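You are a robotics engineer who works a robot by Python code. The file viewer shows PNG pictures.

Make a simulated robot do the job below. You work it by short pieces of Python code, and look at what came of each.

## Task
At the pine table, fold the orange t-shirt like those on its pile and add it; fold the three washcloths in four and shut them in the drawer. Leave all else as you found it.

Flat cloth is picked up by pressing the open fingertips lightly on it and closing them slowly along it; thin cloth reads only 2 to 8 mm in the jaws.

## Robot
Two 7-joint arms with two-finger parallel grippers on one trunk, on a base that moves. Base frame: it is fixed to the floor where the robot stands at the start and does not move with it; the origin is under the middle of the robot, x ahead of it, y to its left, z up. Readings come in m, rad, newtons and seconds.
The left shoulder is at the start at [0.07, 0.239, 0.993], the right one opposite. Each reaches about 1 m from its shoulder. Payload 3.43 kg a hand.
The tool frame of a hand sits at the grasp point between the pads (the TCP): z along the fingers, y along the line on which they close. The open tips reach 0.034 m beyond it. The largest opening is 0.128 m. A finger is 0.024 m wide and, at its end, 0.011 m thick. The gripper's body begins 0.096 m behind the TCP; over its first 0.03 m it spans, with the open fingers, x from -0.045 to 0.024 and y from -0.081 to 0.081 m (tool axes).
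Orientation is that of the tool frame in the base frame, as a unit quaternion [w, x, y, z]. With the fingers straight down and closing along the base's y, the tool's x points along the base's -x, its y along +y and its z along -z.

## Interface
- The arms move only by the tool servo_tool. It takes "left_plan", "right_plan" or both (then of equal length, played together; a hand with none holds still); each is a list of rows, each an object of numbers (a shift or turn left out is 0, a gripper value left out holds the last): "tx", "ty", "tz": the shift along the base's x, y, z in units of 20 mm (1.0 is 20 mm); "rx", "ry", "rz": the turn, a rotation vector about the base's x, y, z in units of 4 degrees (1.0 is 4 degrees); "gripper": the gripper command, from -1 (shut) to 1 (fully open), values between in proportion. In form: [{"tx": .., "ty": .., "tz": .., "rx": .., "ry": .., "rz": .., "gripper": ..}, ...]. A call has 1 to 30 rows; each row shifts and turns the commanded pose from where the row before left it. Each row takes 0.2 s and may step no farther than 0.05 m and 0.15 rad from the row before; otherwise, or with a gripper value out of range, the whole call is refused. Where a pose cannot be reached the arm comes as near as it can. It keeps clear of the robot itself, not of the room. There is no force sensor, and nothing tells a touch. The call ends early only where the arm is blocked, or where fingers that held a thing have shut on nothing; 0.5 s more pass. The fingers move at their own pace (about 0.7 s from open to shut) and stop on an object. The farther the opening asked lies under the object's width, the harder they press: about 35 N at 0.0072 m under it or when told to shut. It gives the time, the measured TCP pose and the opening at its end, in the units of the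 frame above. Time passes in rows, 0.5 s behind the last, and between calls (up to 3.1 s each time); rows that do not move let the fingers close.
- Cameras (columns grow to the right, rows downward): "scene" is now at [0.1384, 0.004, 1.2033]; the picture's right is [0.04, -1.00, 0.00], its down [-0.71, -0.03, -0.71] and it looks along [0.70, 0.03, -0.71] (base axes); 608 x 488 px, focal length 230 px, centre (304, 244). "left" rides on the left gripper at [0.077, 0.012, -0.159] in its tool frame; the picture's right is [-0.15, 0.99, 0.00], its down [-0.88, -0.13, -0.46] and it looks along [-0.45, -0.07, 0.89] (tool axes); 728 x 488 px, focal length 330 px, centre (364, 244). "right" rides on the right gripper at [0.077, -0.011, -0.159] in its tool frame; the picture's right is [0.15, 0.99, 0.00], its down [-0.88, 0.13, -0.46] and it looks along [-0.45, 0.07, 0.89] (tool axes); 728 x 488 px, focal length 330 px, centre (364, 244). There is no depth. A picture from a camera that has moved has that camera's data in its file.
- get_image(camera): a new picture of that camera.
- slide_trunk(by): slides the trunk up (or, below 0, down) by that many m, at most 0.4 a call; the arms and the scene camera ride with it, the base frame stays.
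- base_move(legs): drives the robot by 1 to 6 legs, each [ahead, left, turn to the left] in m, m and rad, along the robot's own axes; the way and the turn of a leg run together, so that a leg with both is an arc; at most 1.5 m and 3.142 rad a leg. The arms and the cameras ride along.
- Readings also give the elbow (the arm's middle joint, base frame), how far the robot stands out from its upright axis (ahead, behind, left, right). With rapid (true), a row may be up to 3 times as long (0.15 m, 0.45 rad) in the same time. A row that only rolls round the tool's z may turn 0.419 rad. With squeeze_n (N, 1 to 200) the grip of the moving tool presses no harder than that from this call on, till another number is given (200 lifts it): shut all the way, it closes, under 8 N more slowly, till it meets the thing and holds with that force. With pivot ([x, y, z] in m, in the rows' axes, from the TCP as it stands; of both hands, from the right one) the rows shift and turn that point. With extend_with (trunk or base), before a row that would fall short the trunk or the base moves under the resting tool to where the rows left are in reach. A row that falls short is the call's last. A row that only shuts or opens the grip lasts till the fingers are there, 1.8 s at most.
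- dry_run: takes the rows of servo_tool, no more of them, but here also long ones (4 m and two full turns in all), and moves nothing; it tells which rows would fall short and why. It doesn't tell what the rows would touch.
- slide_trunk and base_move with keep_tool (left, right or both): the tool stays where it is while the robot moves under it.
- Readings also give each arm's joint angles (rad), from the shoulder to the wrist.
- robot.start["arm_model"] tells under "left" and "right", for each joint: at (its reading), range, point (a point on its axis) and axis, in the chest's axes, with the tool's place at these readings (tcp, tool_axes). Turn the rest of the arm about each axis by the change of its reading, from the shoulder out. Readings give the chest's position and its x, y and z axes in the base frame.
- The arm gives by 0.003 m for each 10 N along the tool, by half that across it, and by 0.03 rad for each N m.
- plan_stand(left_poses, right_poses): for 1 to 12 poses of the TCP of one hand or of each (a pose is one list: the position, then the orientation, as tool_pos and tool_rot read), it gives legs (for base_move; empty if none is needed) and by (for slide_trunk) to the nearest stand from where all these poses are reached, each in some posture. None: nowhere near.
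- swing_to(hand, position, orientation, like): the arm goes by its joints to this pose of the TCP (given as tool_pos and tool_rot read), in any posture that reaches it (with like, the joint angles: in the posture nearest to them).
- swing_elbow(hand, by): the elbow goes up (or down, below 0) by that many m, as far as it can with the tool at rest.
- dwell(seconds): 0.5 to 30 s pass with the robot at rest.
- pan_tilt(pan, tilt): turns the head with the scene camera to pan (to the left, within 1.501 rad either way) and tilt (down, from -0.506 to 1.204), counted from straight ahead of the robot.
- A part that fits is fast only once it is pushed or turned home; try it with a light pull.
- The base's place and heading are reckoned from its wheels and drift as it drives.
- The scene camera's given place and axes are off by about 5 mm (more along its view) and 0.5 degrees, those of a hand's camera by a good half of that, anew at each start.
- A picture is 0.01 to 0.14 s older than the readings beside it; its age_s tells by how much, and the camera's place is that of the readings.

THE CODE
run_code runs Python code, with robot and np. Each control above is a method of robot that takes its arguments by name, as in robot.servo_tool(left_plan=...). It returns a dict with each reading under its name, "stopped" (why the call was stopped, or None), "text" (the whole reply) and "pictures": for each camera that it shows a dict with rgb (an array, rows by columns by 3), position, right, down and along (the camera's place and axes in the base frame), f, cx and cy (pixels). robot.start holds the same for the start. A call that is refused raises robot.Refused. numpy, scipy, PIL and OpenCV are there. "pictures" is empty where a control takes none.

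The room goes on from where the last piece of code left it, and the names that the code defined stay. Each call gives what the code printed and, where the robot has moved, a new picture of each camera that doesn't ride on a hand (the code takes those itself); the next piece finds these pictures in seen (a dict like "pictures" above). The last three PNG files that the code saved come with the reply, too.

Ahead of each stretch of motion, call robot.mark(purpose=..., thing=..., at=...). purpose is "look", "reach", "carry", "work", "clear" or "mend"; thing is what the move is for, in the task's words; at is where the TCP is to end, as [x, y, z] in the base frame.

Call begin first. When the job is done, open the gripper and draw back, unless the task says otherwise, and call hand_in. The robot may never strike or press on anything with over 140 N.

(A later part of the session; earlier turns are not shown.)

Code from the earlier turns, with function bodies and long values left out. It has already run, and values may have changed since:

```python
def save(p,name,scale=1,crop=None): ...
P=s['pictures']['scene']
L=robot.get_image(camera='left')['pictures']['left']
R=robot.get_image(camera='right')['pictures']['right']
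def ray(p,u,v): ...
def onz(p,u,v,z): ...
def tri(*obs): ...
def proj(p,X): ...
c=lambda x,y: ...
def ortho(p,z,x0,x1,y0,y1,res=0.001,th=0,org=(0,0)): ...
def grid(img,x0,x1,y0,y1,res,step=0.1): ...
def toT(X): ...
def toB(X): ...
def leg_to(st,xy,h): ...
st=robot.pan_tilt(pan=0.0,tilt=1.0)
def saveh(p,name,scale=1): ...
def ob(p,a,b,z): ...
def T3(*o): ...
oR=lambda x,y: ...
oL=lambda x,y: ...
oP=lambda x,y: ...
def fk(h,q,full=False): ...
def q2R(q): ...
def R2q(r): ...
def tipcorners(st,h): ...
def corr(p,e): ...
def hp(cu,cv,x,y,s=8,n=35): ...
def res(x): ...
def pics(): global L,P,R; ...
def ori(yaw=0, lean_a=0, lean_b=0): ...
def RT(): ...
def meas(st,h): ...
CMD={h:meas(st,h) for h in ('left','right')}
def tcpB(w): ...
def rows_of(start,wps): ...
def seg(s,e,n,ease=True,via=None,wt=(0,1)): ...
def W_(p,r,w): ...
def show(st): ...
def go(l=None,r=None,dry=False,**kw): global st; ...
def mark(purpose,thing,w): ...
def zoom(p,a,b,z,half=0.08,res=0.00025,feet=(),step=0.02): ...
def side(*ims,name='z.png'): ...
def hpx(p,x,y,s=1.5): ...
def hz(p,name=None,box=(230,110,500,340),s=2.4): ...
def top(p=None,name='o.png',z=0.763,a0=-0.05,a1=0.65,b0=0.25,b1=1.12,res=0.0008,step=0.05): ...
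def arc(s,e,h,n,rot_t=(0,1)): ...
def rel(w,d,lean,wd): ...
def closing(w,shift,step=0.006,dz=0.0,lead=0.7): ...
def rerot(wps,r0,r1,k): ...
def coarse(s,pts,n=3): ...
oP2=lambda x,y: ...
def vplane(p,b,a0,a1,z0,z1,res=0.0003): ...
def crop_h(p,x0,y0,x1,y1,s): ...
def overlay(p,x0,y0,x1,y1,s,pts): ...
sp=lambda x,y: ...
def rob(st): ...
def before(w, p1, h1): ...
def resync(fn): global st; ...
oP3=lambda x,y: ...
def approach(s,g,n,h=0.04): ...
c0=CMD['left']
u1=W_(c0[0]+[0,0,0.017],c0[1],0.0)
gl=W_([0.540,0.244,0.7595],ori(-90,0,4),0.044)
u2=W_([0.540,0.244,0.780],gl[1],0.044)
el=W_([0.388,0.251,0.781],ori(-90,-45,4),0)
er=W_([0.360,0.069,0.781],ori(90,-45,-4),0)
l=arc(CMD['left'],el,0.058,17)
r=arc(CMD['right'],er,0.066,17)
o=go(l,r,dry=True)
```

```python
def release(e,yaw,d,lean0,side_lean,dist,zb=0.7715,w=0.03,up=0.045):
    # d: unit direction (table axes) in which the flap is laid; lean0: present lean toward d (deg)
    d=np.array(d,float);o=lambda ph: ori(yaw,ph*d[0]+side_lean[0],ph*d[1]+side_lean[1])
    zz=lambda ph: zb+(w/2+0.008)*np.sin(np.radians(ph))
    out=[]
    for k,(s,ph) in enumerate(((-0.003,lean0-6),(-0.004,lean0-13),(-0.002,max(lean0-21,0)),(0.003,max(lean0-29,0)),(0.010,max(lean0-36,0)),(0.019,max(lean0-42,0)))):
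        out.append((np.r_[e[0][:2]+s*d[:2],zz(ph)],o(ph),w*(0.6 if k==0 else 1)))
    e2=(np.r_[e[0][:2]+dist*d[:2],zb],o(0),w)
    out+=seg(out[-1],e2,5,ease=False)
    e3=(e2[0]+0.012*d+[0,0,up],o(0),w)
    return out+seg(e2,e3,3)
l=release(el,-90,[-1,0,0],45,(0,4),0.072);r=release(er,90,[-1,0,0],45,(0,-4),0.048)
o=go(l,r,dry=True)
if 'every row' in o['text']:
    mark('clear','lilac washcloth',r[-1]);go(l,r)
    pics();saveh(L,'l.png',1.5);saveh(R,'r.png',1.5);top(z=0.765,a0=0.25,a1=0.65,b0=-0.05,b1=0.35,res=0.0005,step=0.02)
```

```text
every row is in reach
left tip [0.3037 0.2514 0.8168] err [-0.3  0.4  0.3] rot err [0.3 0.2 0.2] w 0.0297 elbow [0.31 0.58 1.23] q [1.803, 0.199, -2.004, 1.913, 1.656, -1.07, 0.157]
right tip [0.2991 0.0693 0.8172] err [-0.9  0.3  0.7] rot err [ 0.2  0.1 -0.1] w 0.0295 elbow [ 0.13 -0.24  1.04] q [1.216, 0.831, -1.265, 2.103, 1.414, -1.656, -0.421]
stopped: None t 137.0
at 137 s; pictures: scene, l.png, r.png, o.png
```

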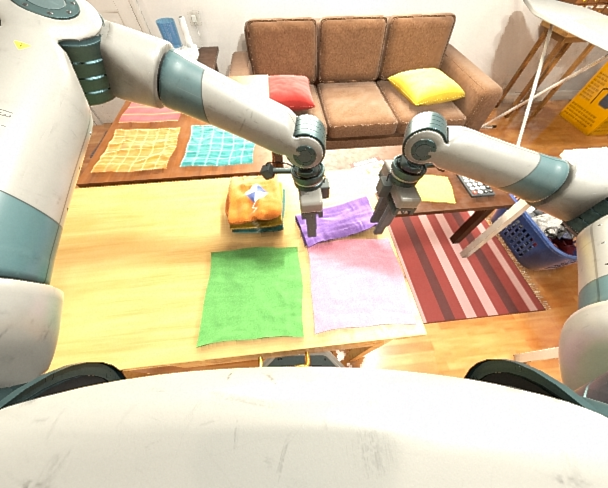

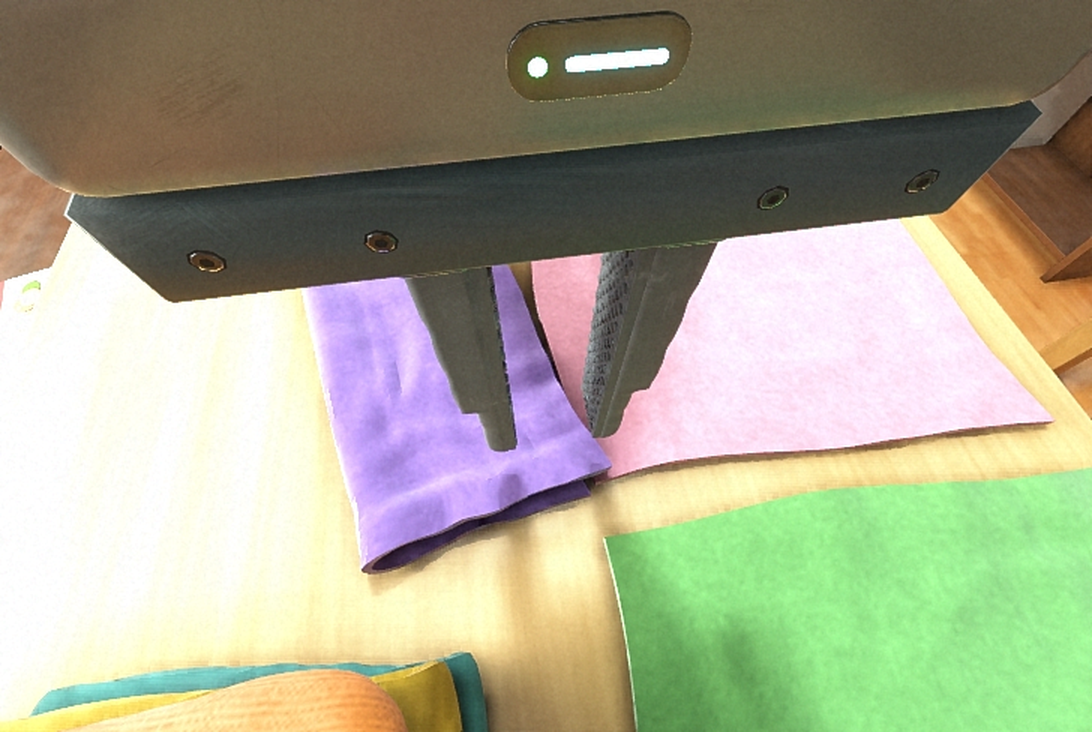

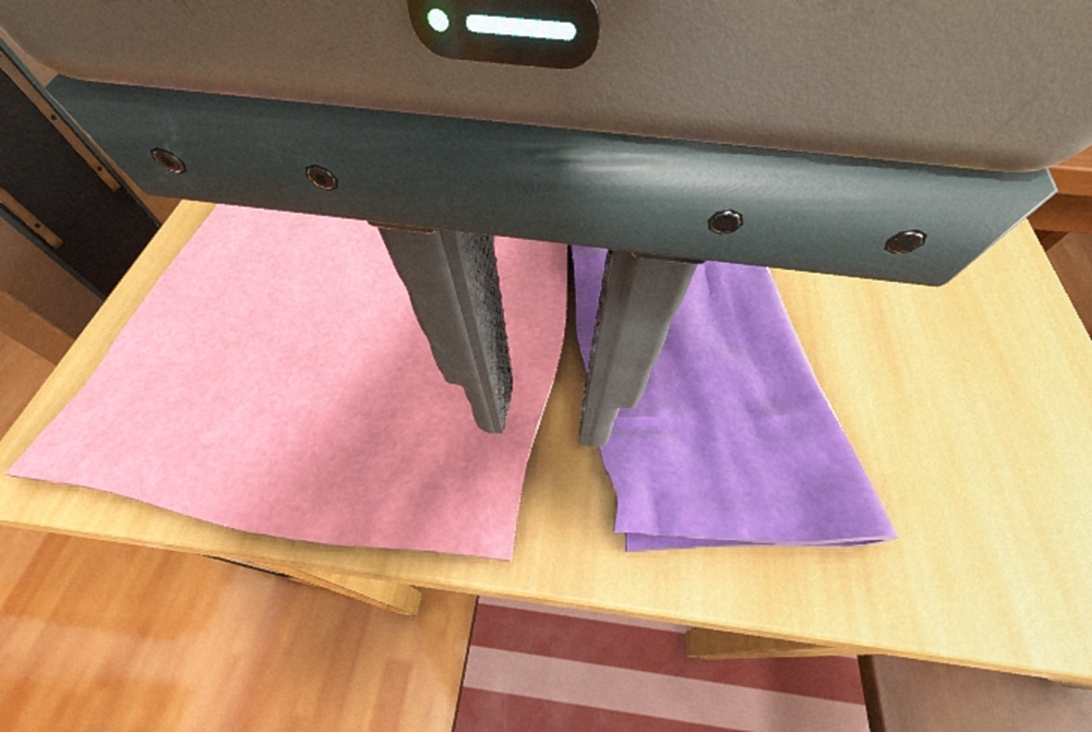

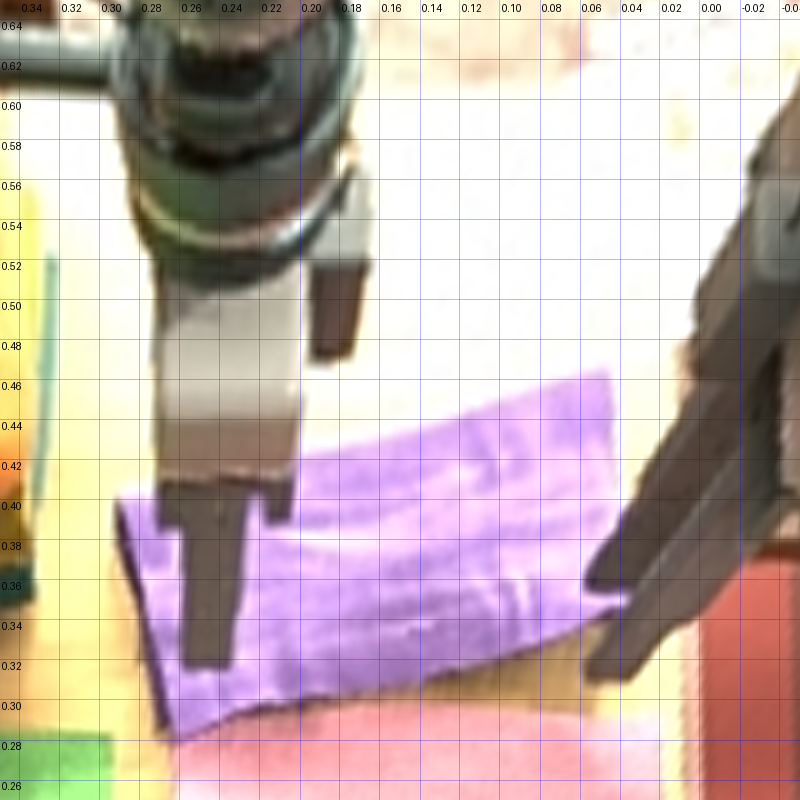

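```python
for n_,p,q,z in (('top nl',L,(612,467),0.772),('bot nl',L,(591,496),0.763),('fold L',L,(364,572),0.769),('top nr',R,(615,533),0.768),('bot nr',R,(626,551),0.763),('fold R',R,(897,540),0.767)): print(n_,toT(onz(*hpx(p,*q),z)))
side(zoom(L,0.35,0.23,0.767,half=0.1,res=0.0003),zoom(R,0.39,0.08,0.767,half=0.1,res=0.0003))
```

```text
top nl [0.2741 0.2624 0.772 ]
bot nl [0.2857 0.2725 0.763 ]
fold L [0.3922 0.2935 0.769 ]
top nr [0.3358 0.0368 0.768 ]
bot nr [0.3419 0.0308 0.763 ]
fold R [0.464 0.053 0.767]
at 137 s; pictures: z.png
```

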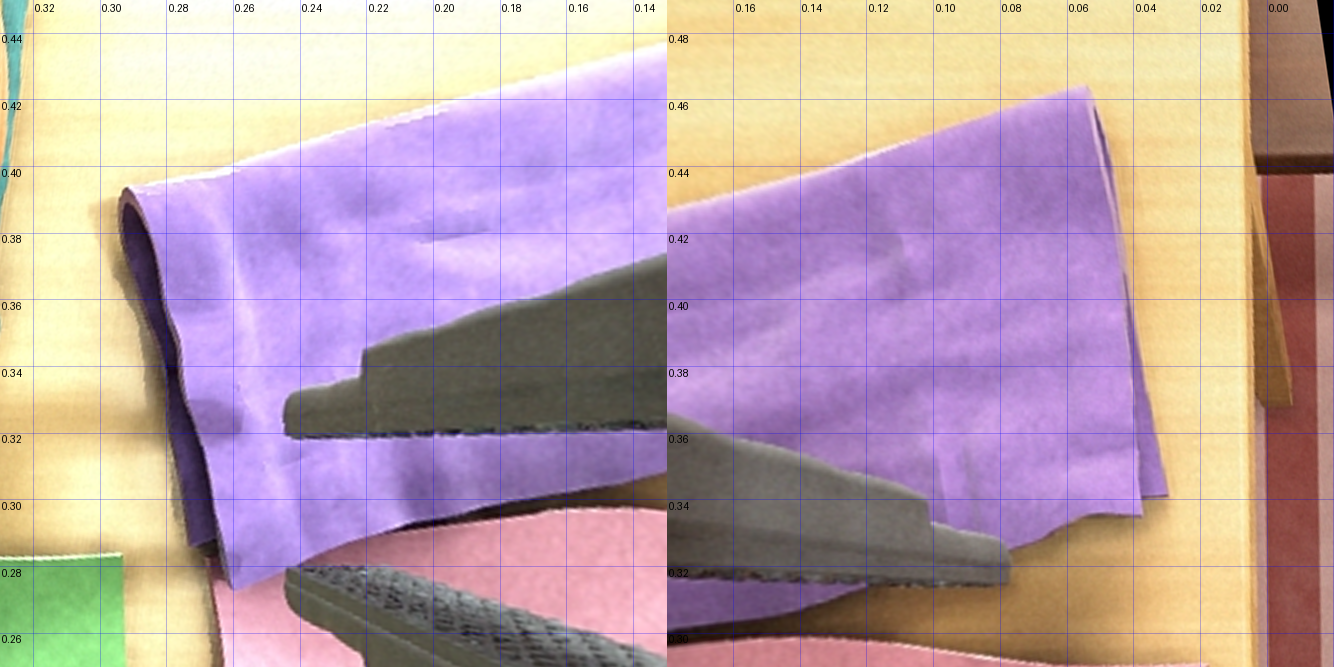

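```python
lw=W_([0.44,0.55,0.885],ori(-90,0,4),0.044)
l=seg(CMD['left'],lw,13,via=[[0.29,0.36,0.90],[0.32,0.52,0.90]])
gr=W_([0.3387,0.2437,0.762],ori(12),0.046)
d=np.array([0.208,-0.978,0])
r=[CMD['right']]*2+rerot(seg(CMD['right'],gr,15,via=[[0.32,0.14,0.83],[0.3387,0.2437,0.83],[0.3387,0.2437,0.80]],wt=(0,0.5)),CMD['right'][1],gr[1],12)+[gr]+closing(gr,0.015*d,step=0.005,lead=0.4)
print(len(r))
o=go(l,r,dry=True)
if 'every row' in o['text']:
    mark('reach','lilac washcloth',gr);go(l,r)
    pics();saveh(R,'r.png',1.5);hz(R,'z.png',s=3.5);top(z=0.765,a0=0.2,a1=0.6,b0=-0.05,b1=0.35,res=0.0005,step=0.02)
```

```text
28
every row is in reach
left tip [0.4394 0.5501 0.8852] err [-0.6  0.1  0.2] rot err [-0.2 -0.1 -0.2] w 0.0437 elbow [0.22 0.82 1.24] q [1.925, 0.794, -2.061, 1.758, 1.817, -1.239, -0.635]
right tip [0.3411 0.2329 0.7667] err [-0.7  3.9  4.7] rot err [ 0.1 -0.1  0.1] w 0.0069 elbow [ 0.23 -0.09  1.  ] q [1.192, 0.393, -1.361, 1.857, 1.244, -1.717, 1.115]
stopped: None t 143.3
at 143 s; pictures: scene, r.png, z.png, o.png
```

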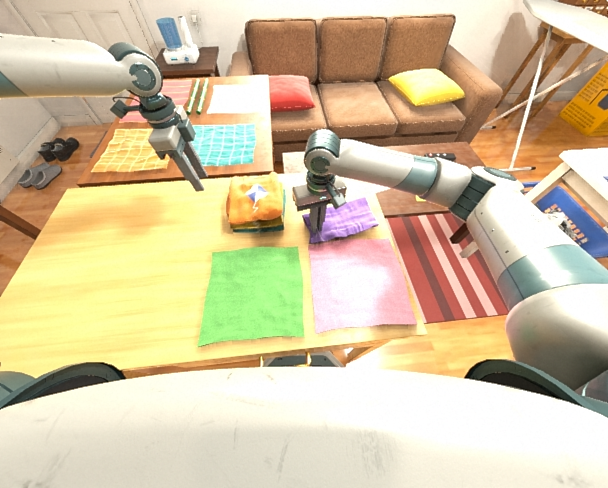

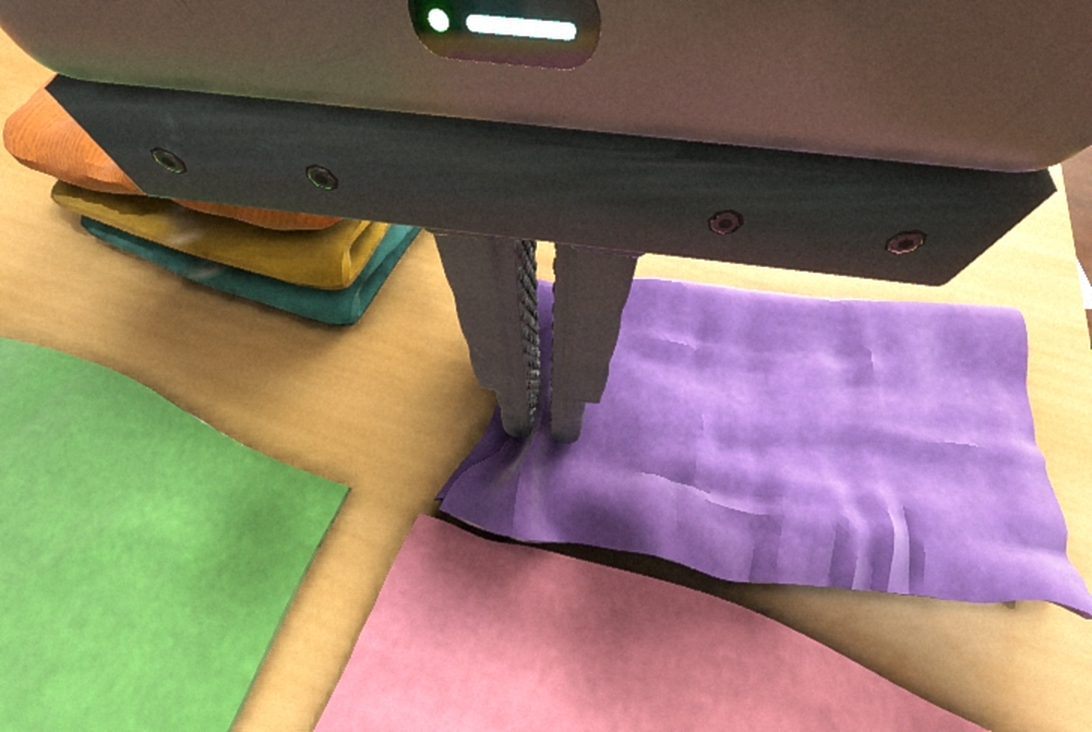

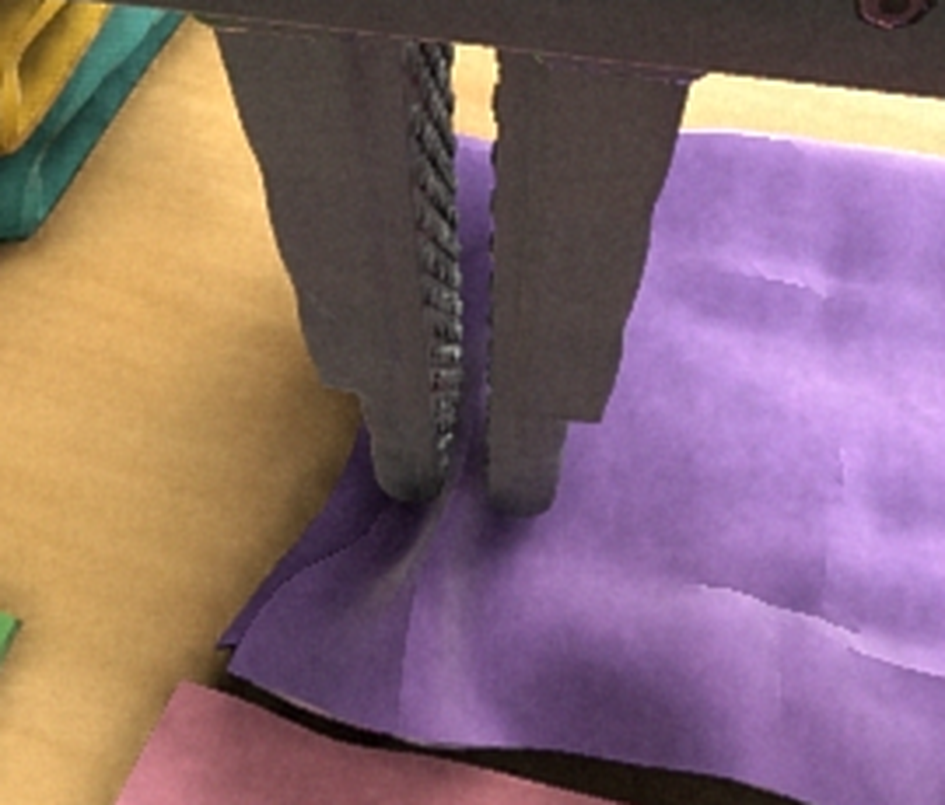

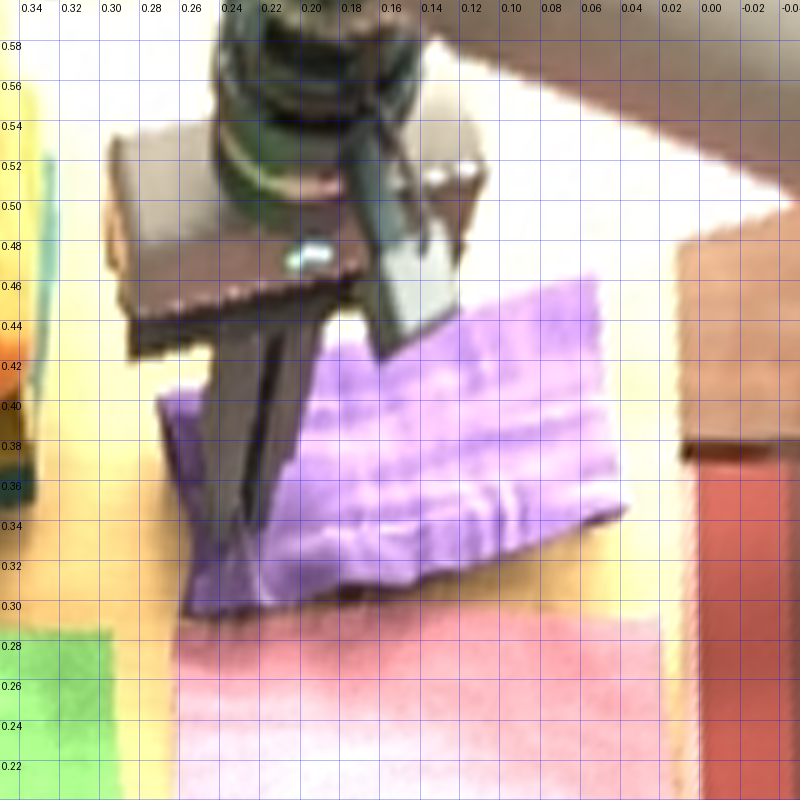

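```python
d2=np.array([0.25,-0.968,0])
def ori_d(yaw,ph,d,sl=(0,0)): return ori(yaw,ph*d[0]+sl[0],ph*d[1]+sl[1])
er=W_([0.385,0.091,0.787],ori_d(14,45,d2),0)
rr=arc(CMD['right'],er,0.055,17)
o=go(None,rr,dry=True)
if 'every row' in o['text']:
    mark('work','lilac washcloth',er);go(None,rr[:6])
    pics();saveh(R,'r.png',1.5);save(P,'s.png',8,(270,160,410,270))
```

```text
every row is in reach
left tip [0.4396 0.5496 0.8852] err [-0.4 -0.4  0.2] rot err [-0.2 -0.1 -0.2] w 0.0437 elbow [0.22 0.82 1.24] q [1.925, 0.796, -2.061, 1.759, 1.817, -1.239, -0.634]
right tip [0.3523 0.1931 0.8163] err [-0.9  0.1  0.8] rot err [-0.1  0.  -0.1] w 0.0062 elbow [ 0.19 -0.15  1.01] q [1.173, 0.571, -1.185, 1.861, 1.449, -1.614, 0.918]
stopped: None t 145.7
at 146 s; pictures: scene, r.png, s.png
```

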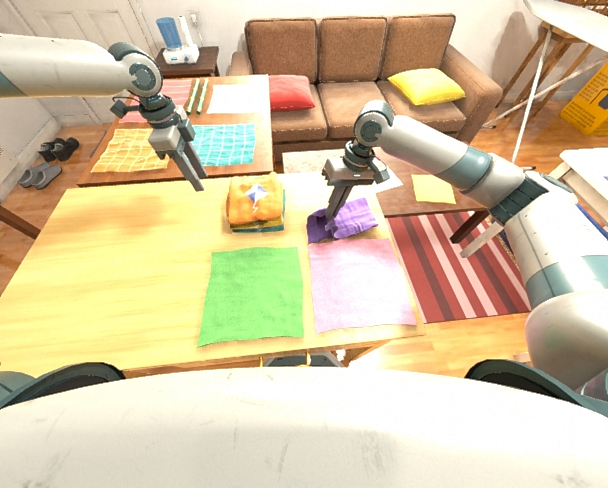

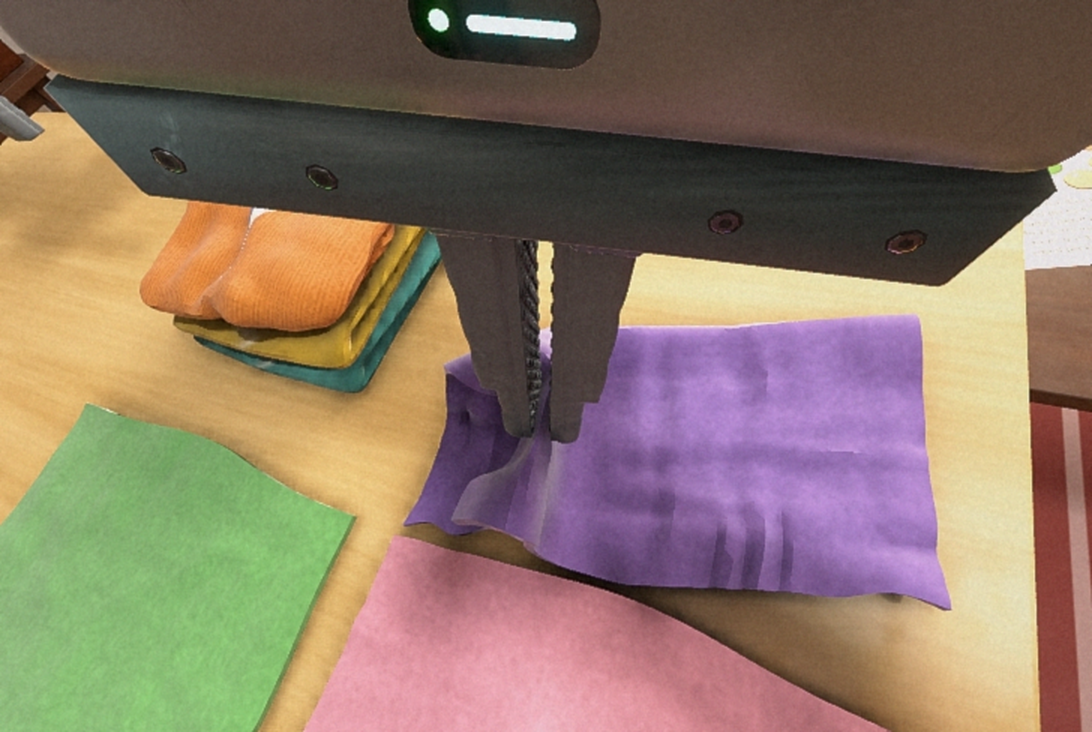

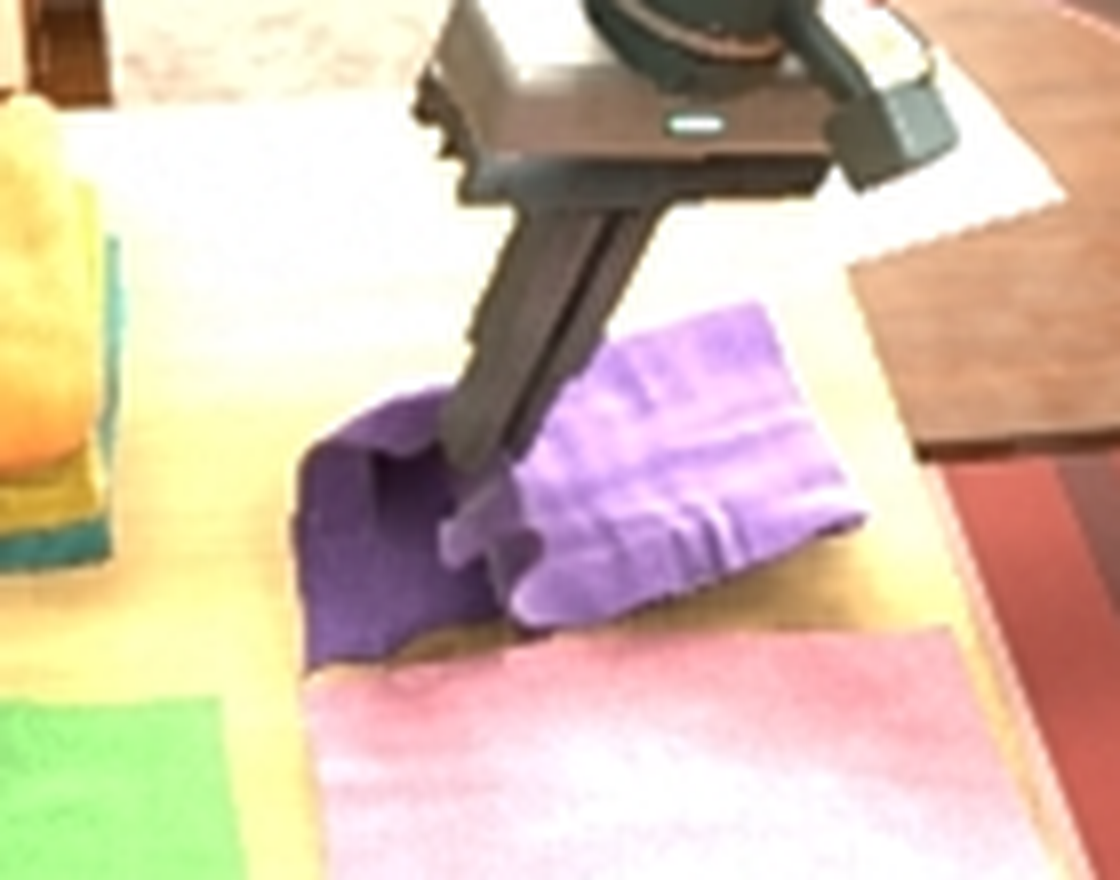

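```python
for n_,p,q,z in (('bot nl',R,(403,525),0.763),('closed L',R,(447,366),0.772),('nr',R,(950,608),0.768),('fold R',R,(918,316),0.767)): print(n_,toT(onz(*hpx(p,*q),z)))
m1=W_([0.342,0.236,0.7685],ori(12),0)
r=seg(CMD['right'],m1,6,via=[[0.343,0.232,0.80]])
ws=[0.018,0.026,0.034,0.042,0.050,0.058,0.066]
for k,w in enumerate(ws):
    r.append((m1[0]-d*(w-0.006)/2+[0,0,-0.001],ori(12),w))
r+=[r[-1]]
o=go(None,r,dry=True)
if 'every row' in o['text']:
    mark('mend','lilac washcloth',r[-1]);go(None,r)
    pics();saveh(R,'r.png',1.5);zoom(R,0.34,0.24,0.765,feet=[CMD['right']],res=0.0002).save('z.png');save(P,'s.png',8,(270,160,410,270))
```

```text
bot nl [0.2917 0.2642 0.763 ]
closed L [0.378  0.2769 0.772 ]
nr [0.3361 0.0374 0.768 ]
fold R [0.4618 0.0546 0.767 ]
every row is in reach
left tip [0.4397 0.5501 0.885 ] err [-0.3  0.1 -0. ] rot err [-0.2 -0.1 -0.2] w 0.0437 elbow [0.22 0.82 1.24] q [1.927, 0.796, -2.061, 1.759, 1.817, -1.241, -0.634]
right tip [0.334  0.2653 0.7681] err [-1.8 -0.   0.6] rot err [-0.2  0.1  0.1] w 0.0666 elbow [ 0.24 -0.06  1.  ] q [1.203, 0.321, -1.379, 1.841, 1.246, -1.73, 1.175]
stopped: None t 148.6
at 149 s; pictures: scene, r.png, z.png, s.png
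```

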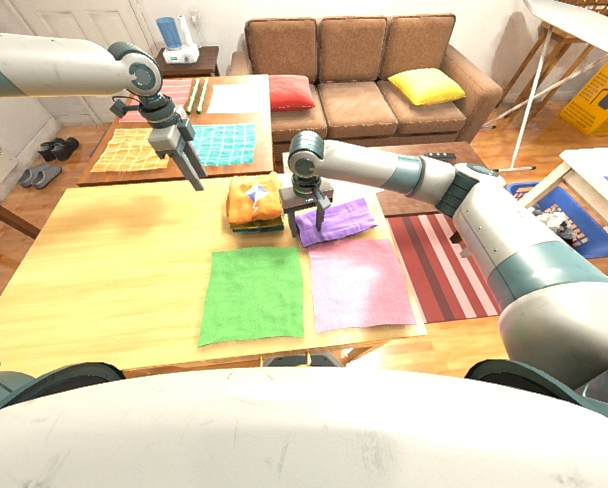

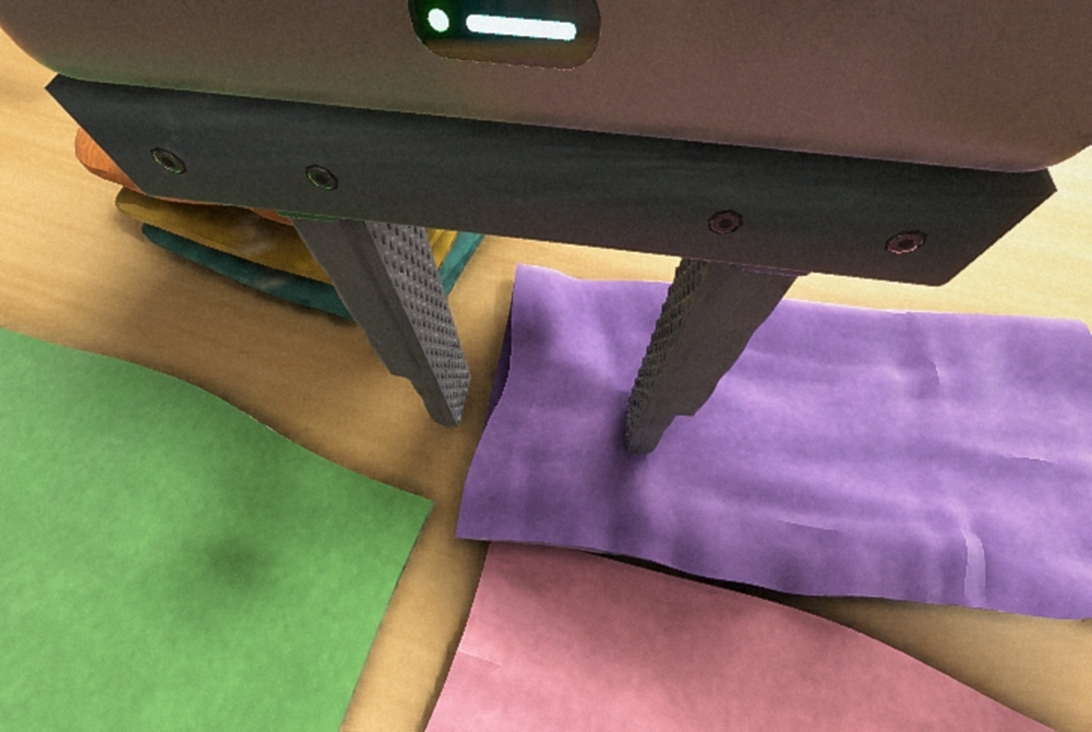

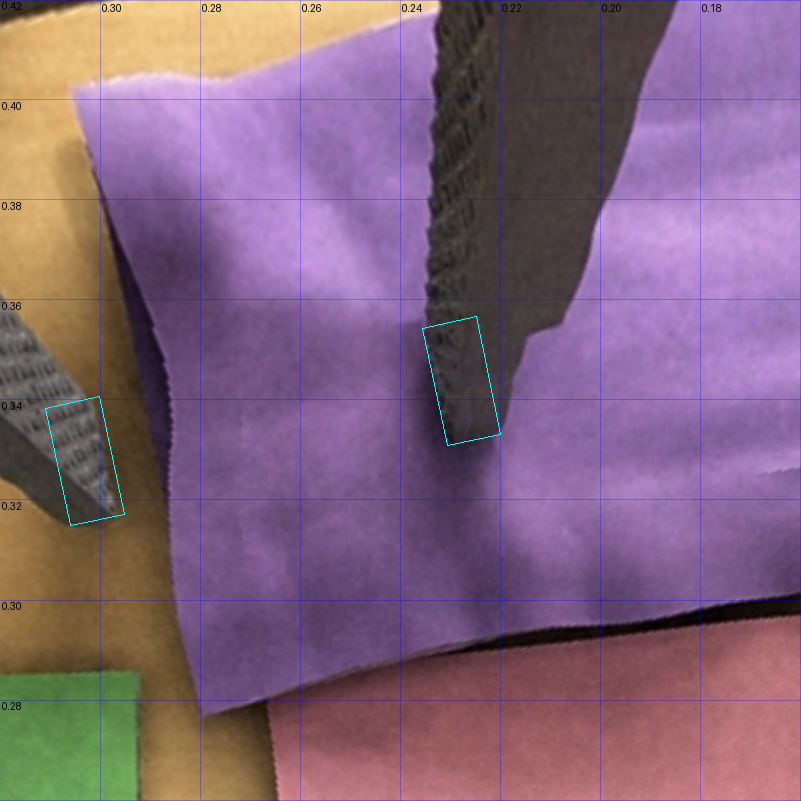

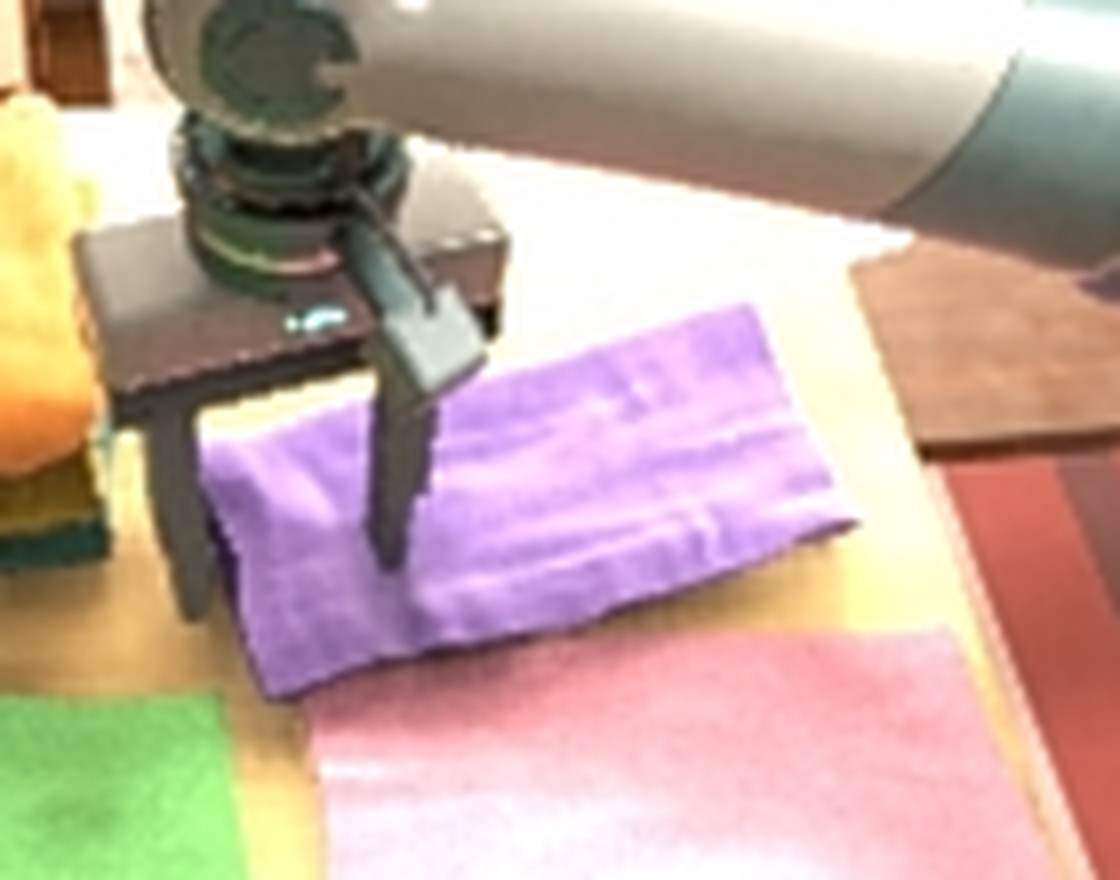

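```python
def edge_pinch(inner,yaw,d,w0,zin,dh=0.0058,slip=0.007,step=0.006,cap=15,sl=(0,0)):
    # inner: xy of the inner pad's edge; d: unit direction from the cloth's edge inward
    d=np.array(d,float);ws=[w0];x=w0
    while x-step>=0.0139: x-=step;ws.append(x)
    ws+=[0.0,0.0,0.0];out=[]
    for w in ws:
        e=max(w,0.012);ph=min(np.arcsin(dh/e),np.radians(cap));k=(w0-e)/(w0-0.012)
        p=np.r_[np.array(inner[:2])-d[:2]*(e/2*np.cos(ph)+slip*k),zin-e/2*np.sin(ph)]
        out.append((p,ori_d(yaw,-np.degrees(ph),d,sl),w))
    return out
ep=edge_pinch([0.345,0.225],12,d,0.066,0.7633)
r=[(ep[0][0]*0.5+CMD['right'][0]*0.5+[0,0,0.007],ori_d(12,-2,d),0.066),(ep[0][0]+[0,0,0.008],ep[0][1],0.066),ep[0]]+ep
o=go(None,r,dry=True)
if 'every row' in o['text']:
    mark('mend','lilac washcloth',r[-1]);go(None,r)
    pics();saveh(R,'r.png',1.5);hz(R,'z.png',s=3.5);save(P,'s.png',8,(270,160,410,270))
```

```text
every row is in reach
left tip [0.4396 0.5498 0.8853] err [-0.4 -0.2  0.3] rot err [-0.2 -0.1 -0.2] w 0.0437 elbow [0.22 0.82 1.24] q [1.925, 0.794, -2.061, 1.759, 1.817, -1.241, -0.634]
right tip [0.3411 0.2383 0.7643] err [-1.2  0.8  2.5] rot err [-0.1  0.1  0.2] w 0.0101 elbow [ 0.26 -0.03  1.06] q [1.377, 0.243, -1.644, 1.794, 1.283, -1.749, 1.274]
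stopped: None t 152.0
at 152 s; pictures: scene, r.png, z.png, s.png
```

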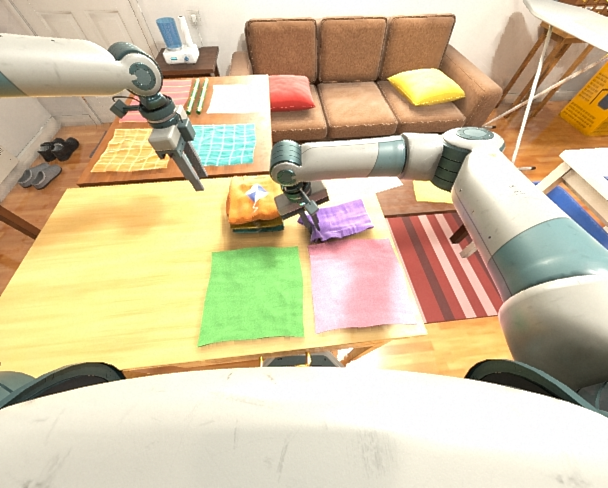

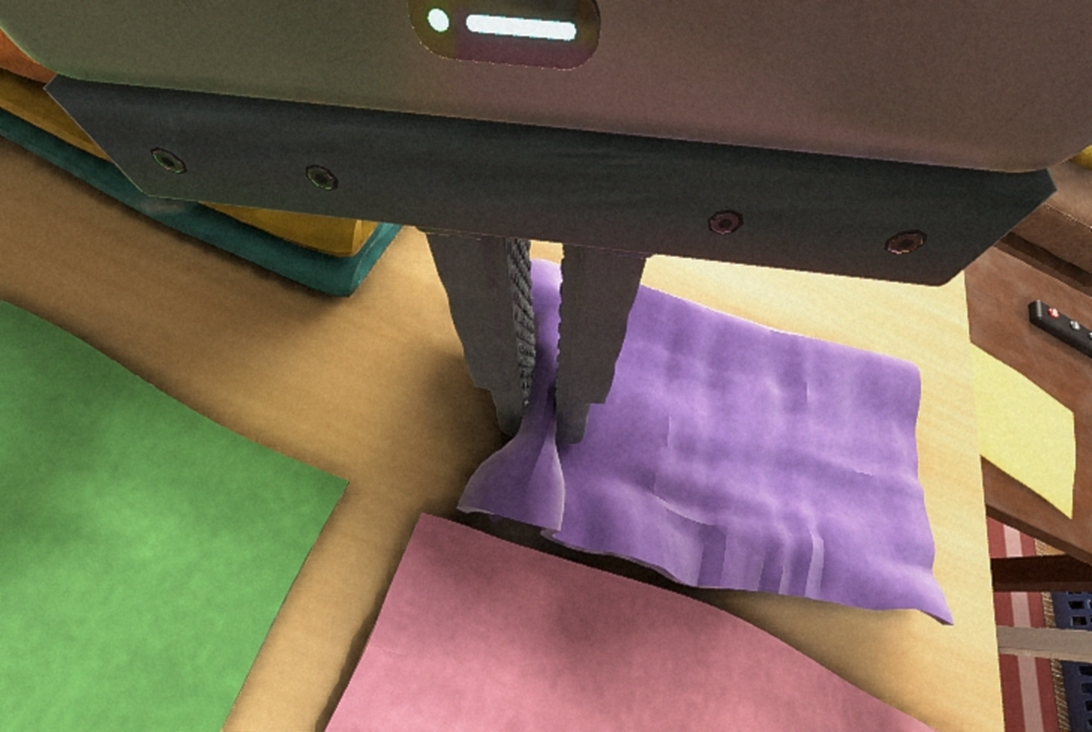

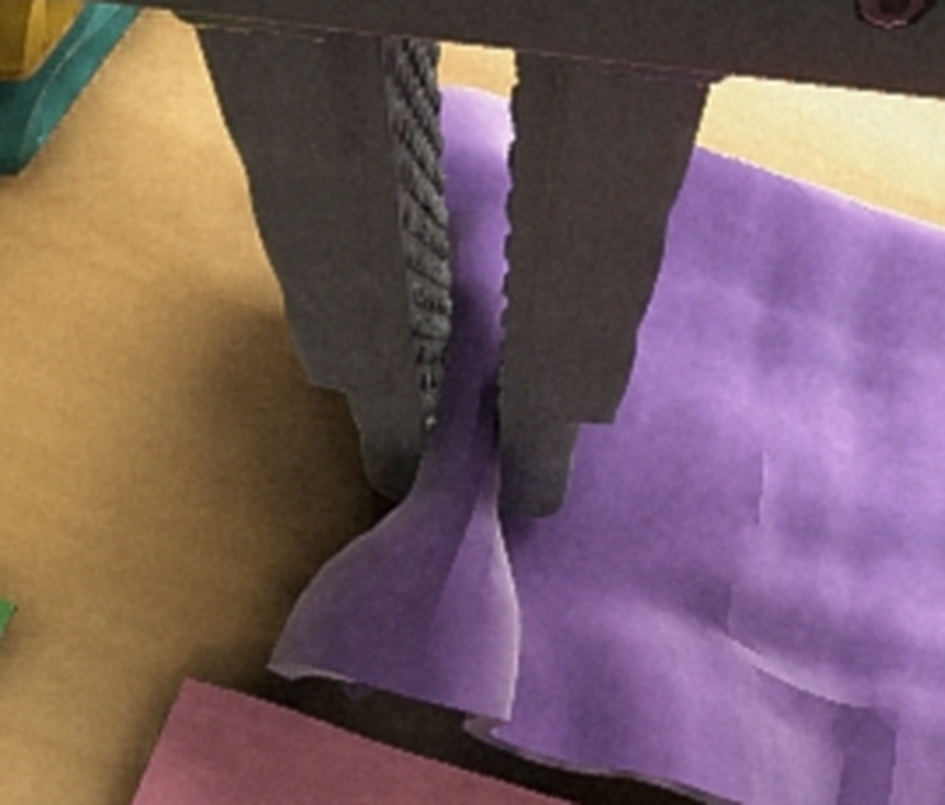

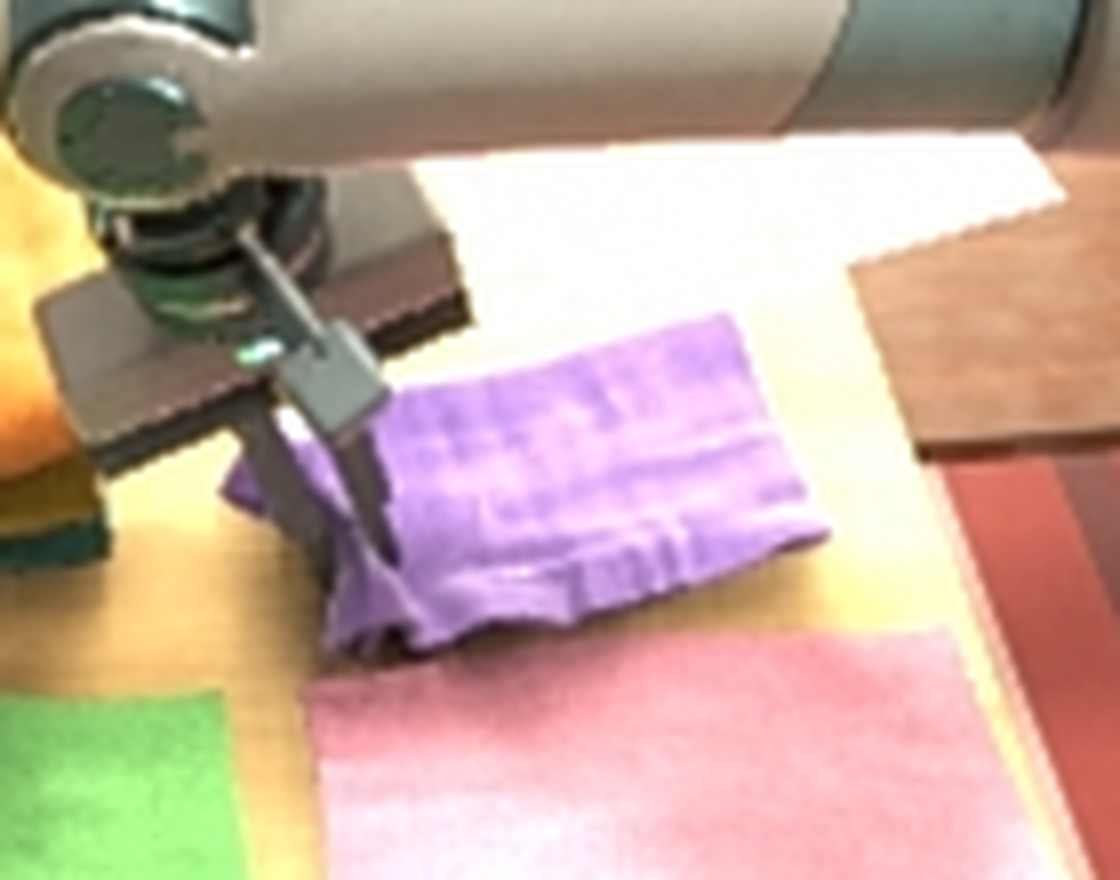

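```python
A_=toT(onz(*hpx(R,953,623),0.768));B_=toT(onz(*hpx(R,919,366),0.767));print(A_,B_)
M_=A_*0.54+B_*0.46;v=M_[:2]-meas(st,'right')[0][:2];Lv=np.linalg.norm(v);d2=np.r_[v/Lv,0];rem=0.247-(Lv-0.005);print(M_,Lv,d2,'remaining',rem)
er=W_(np.r_[M_[:2]-(rem-0.010)*d2[:2],0.789],ori_d(14,45,d2),0);print(er[0])
rr=arc(CMD['right'],er,0.048,17)
o=go(None,rr,dry=True)
if 'every row' in o['text']:
    mark('work','lilac washcloth',er);go(None,rr[:8])
    pics();saveh(R,'r.png',1.5);save(P,'s.png',8,(270,160,410,270))
```

```text
[0.3309 0.0457 0.768 ] [0.4571 0.06   0.767 ]
[0.3889 0.0523 0.7675] 0.1921078589839374 [ 0.2488 -0.9686  0.    ] remaining 0.059892141016062606
[0.3765 0.1006 0.789 ]
every row is in reach
left tip [0.4397 0.5497 0.8851] err [-0.3 -0.3  0.1] rot err [-0.2 -0.1 -0.1] w 0.0437 elbow [0.22 0.82 1.24] q [1.925, 0.796, -2.061, 1.759, 1.817, -1.239, -0.634]
right tip [0.3567 0.1758 0.8222] err [-1.  -0.1  0.5] rot err [-0.2  0.1 -0.2] w 0.0095 elbow [ 0.2  -0.17  1.06] q [1.323, 0.62, -1.374, 1.857, 1.529, -1.503, 0.915]
stopped: None t 154.2
at 154 s; pictures: scene, r.png, s.png
```

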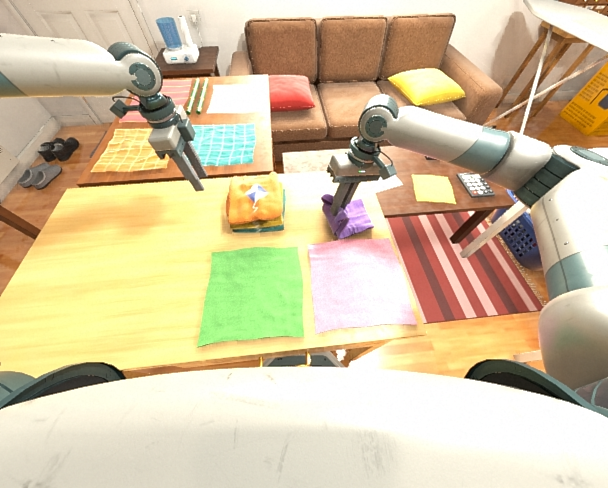

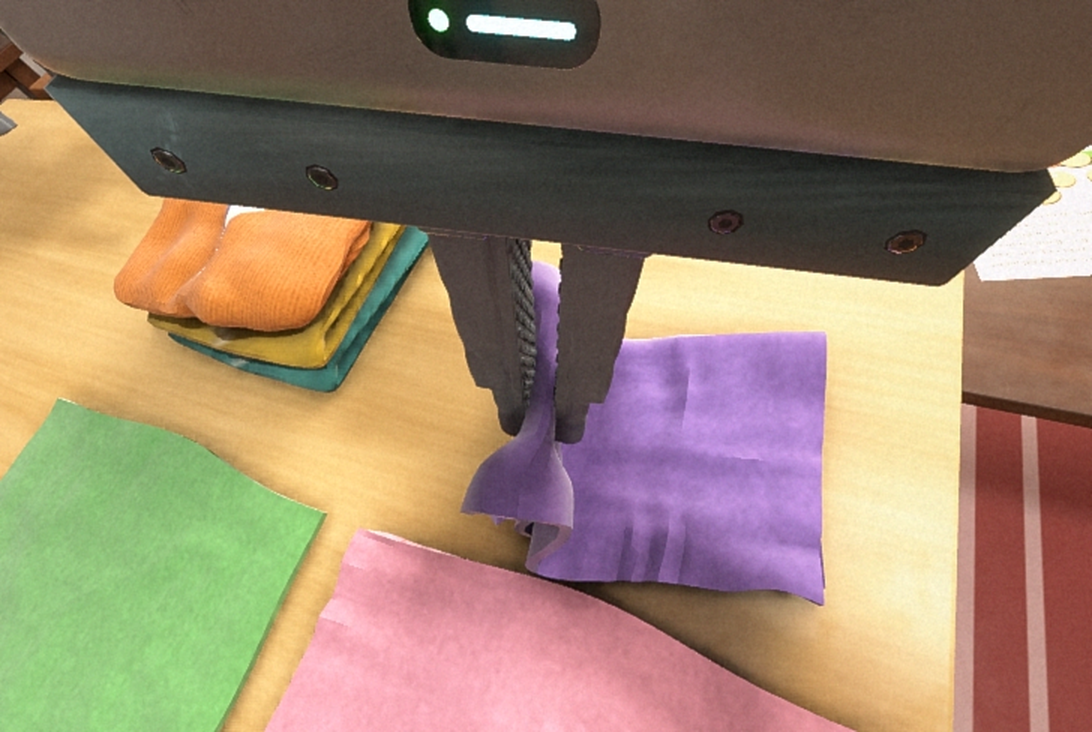

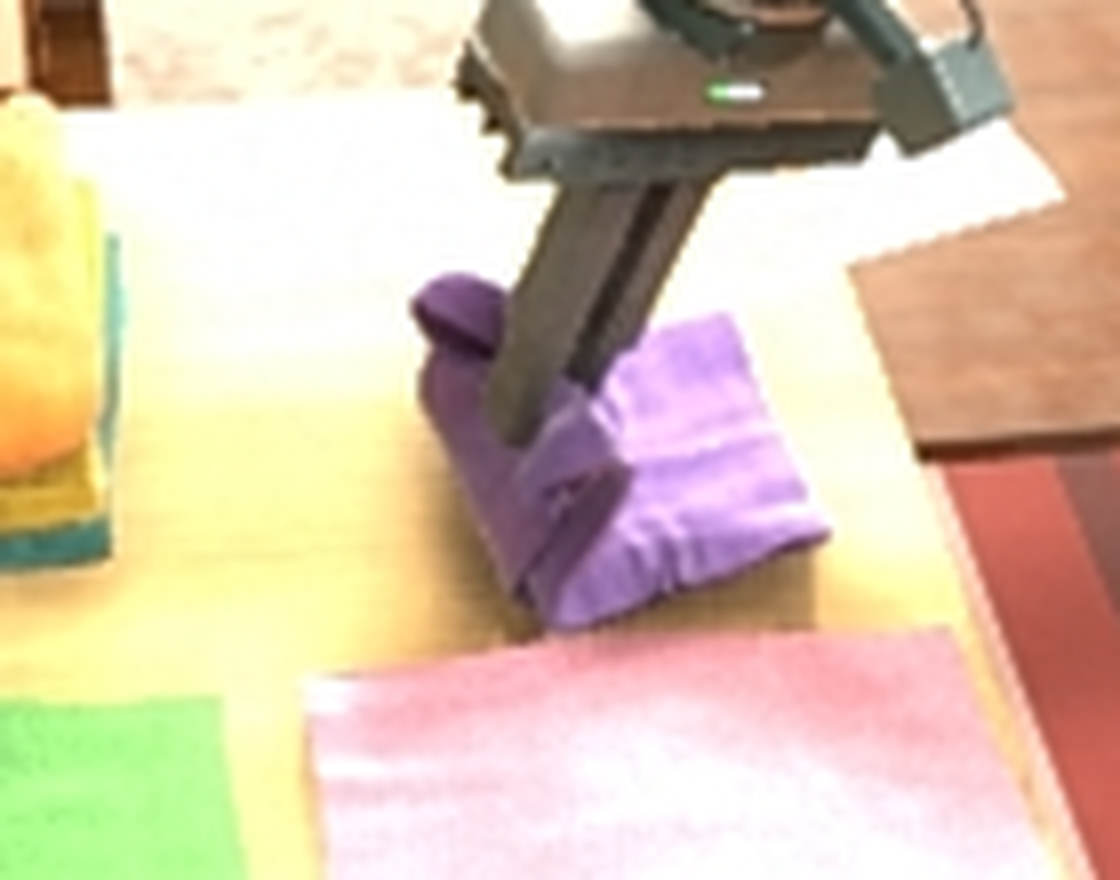

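```python
er=W_([0.3765,0.1006,0.792],ori_d(14,55,d2),0)
r=rerot(rr[8:],CMD['right'][1],er[1],9);r=[(w[0]+[0,0,0.003*(i+1)/9],w[1],w[2]) for i,w in enumerate(r)]
o=go(None,r,dry=True)
if 'every row' in o['text']:
    mark('work','lilac washcloth',er);go(None,r)
    pics();saveh(R,'r.png',1.5);top(z=0.77,a0=0.25,a1=0.55,b0=-0.02,b1=0.28,res=0.0004,step=0.02)
```

```text
every row is in reach
left tip [0.4394 0.5488 0.8856] err [-0.6 -1.2  0.6] rot err [-0.2 -0.1 -0.2] w 0.0437 elbow [0.22 0.82 1.24] q [1.925, 0.796, -2.061, 1.759, 1.815, -1.239, -0.634]
right tip [0.3752 0.0995 0.7926] err [-1.4 -1.1  0.6] rot err [ 0.  -0.1  0.1] w 0.0092 elbow [ 0.11 -0.23  0.98] q [0.984, 0.792, -1.1, 1.389, 2.129, -1.396, 0.072]
stopped: None t 156.7
at 157 s; pictures: scene, r.png, o.png
```

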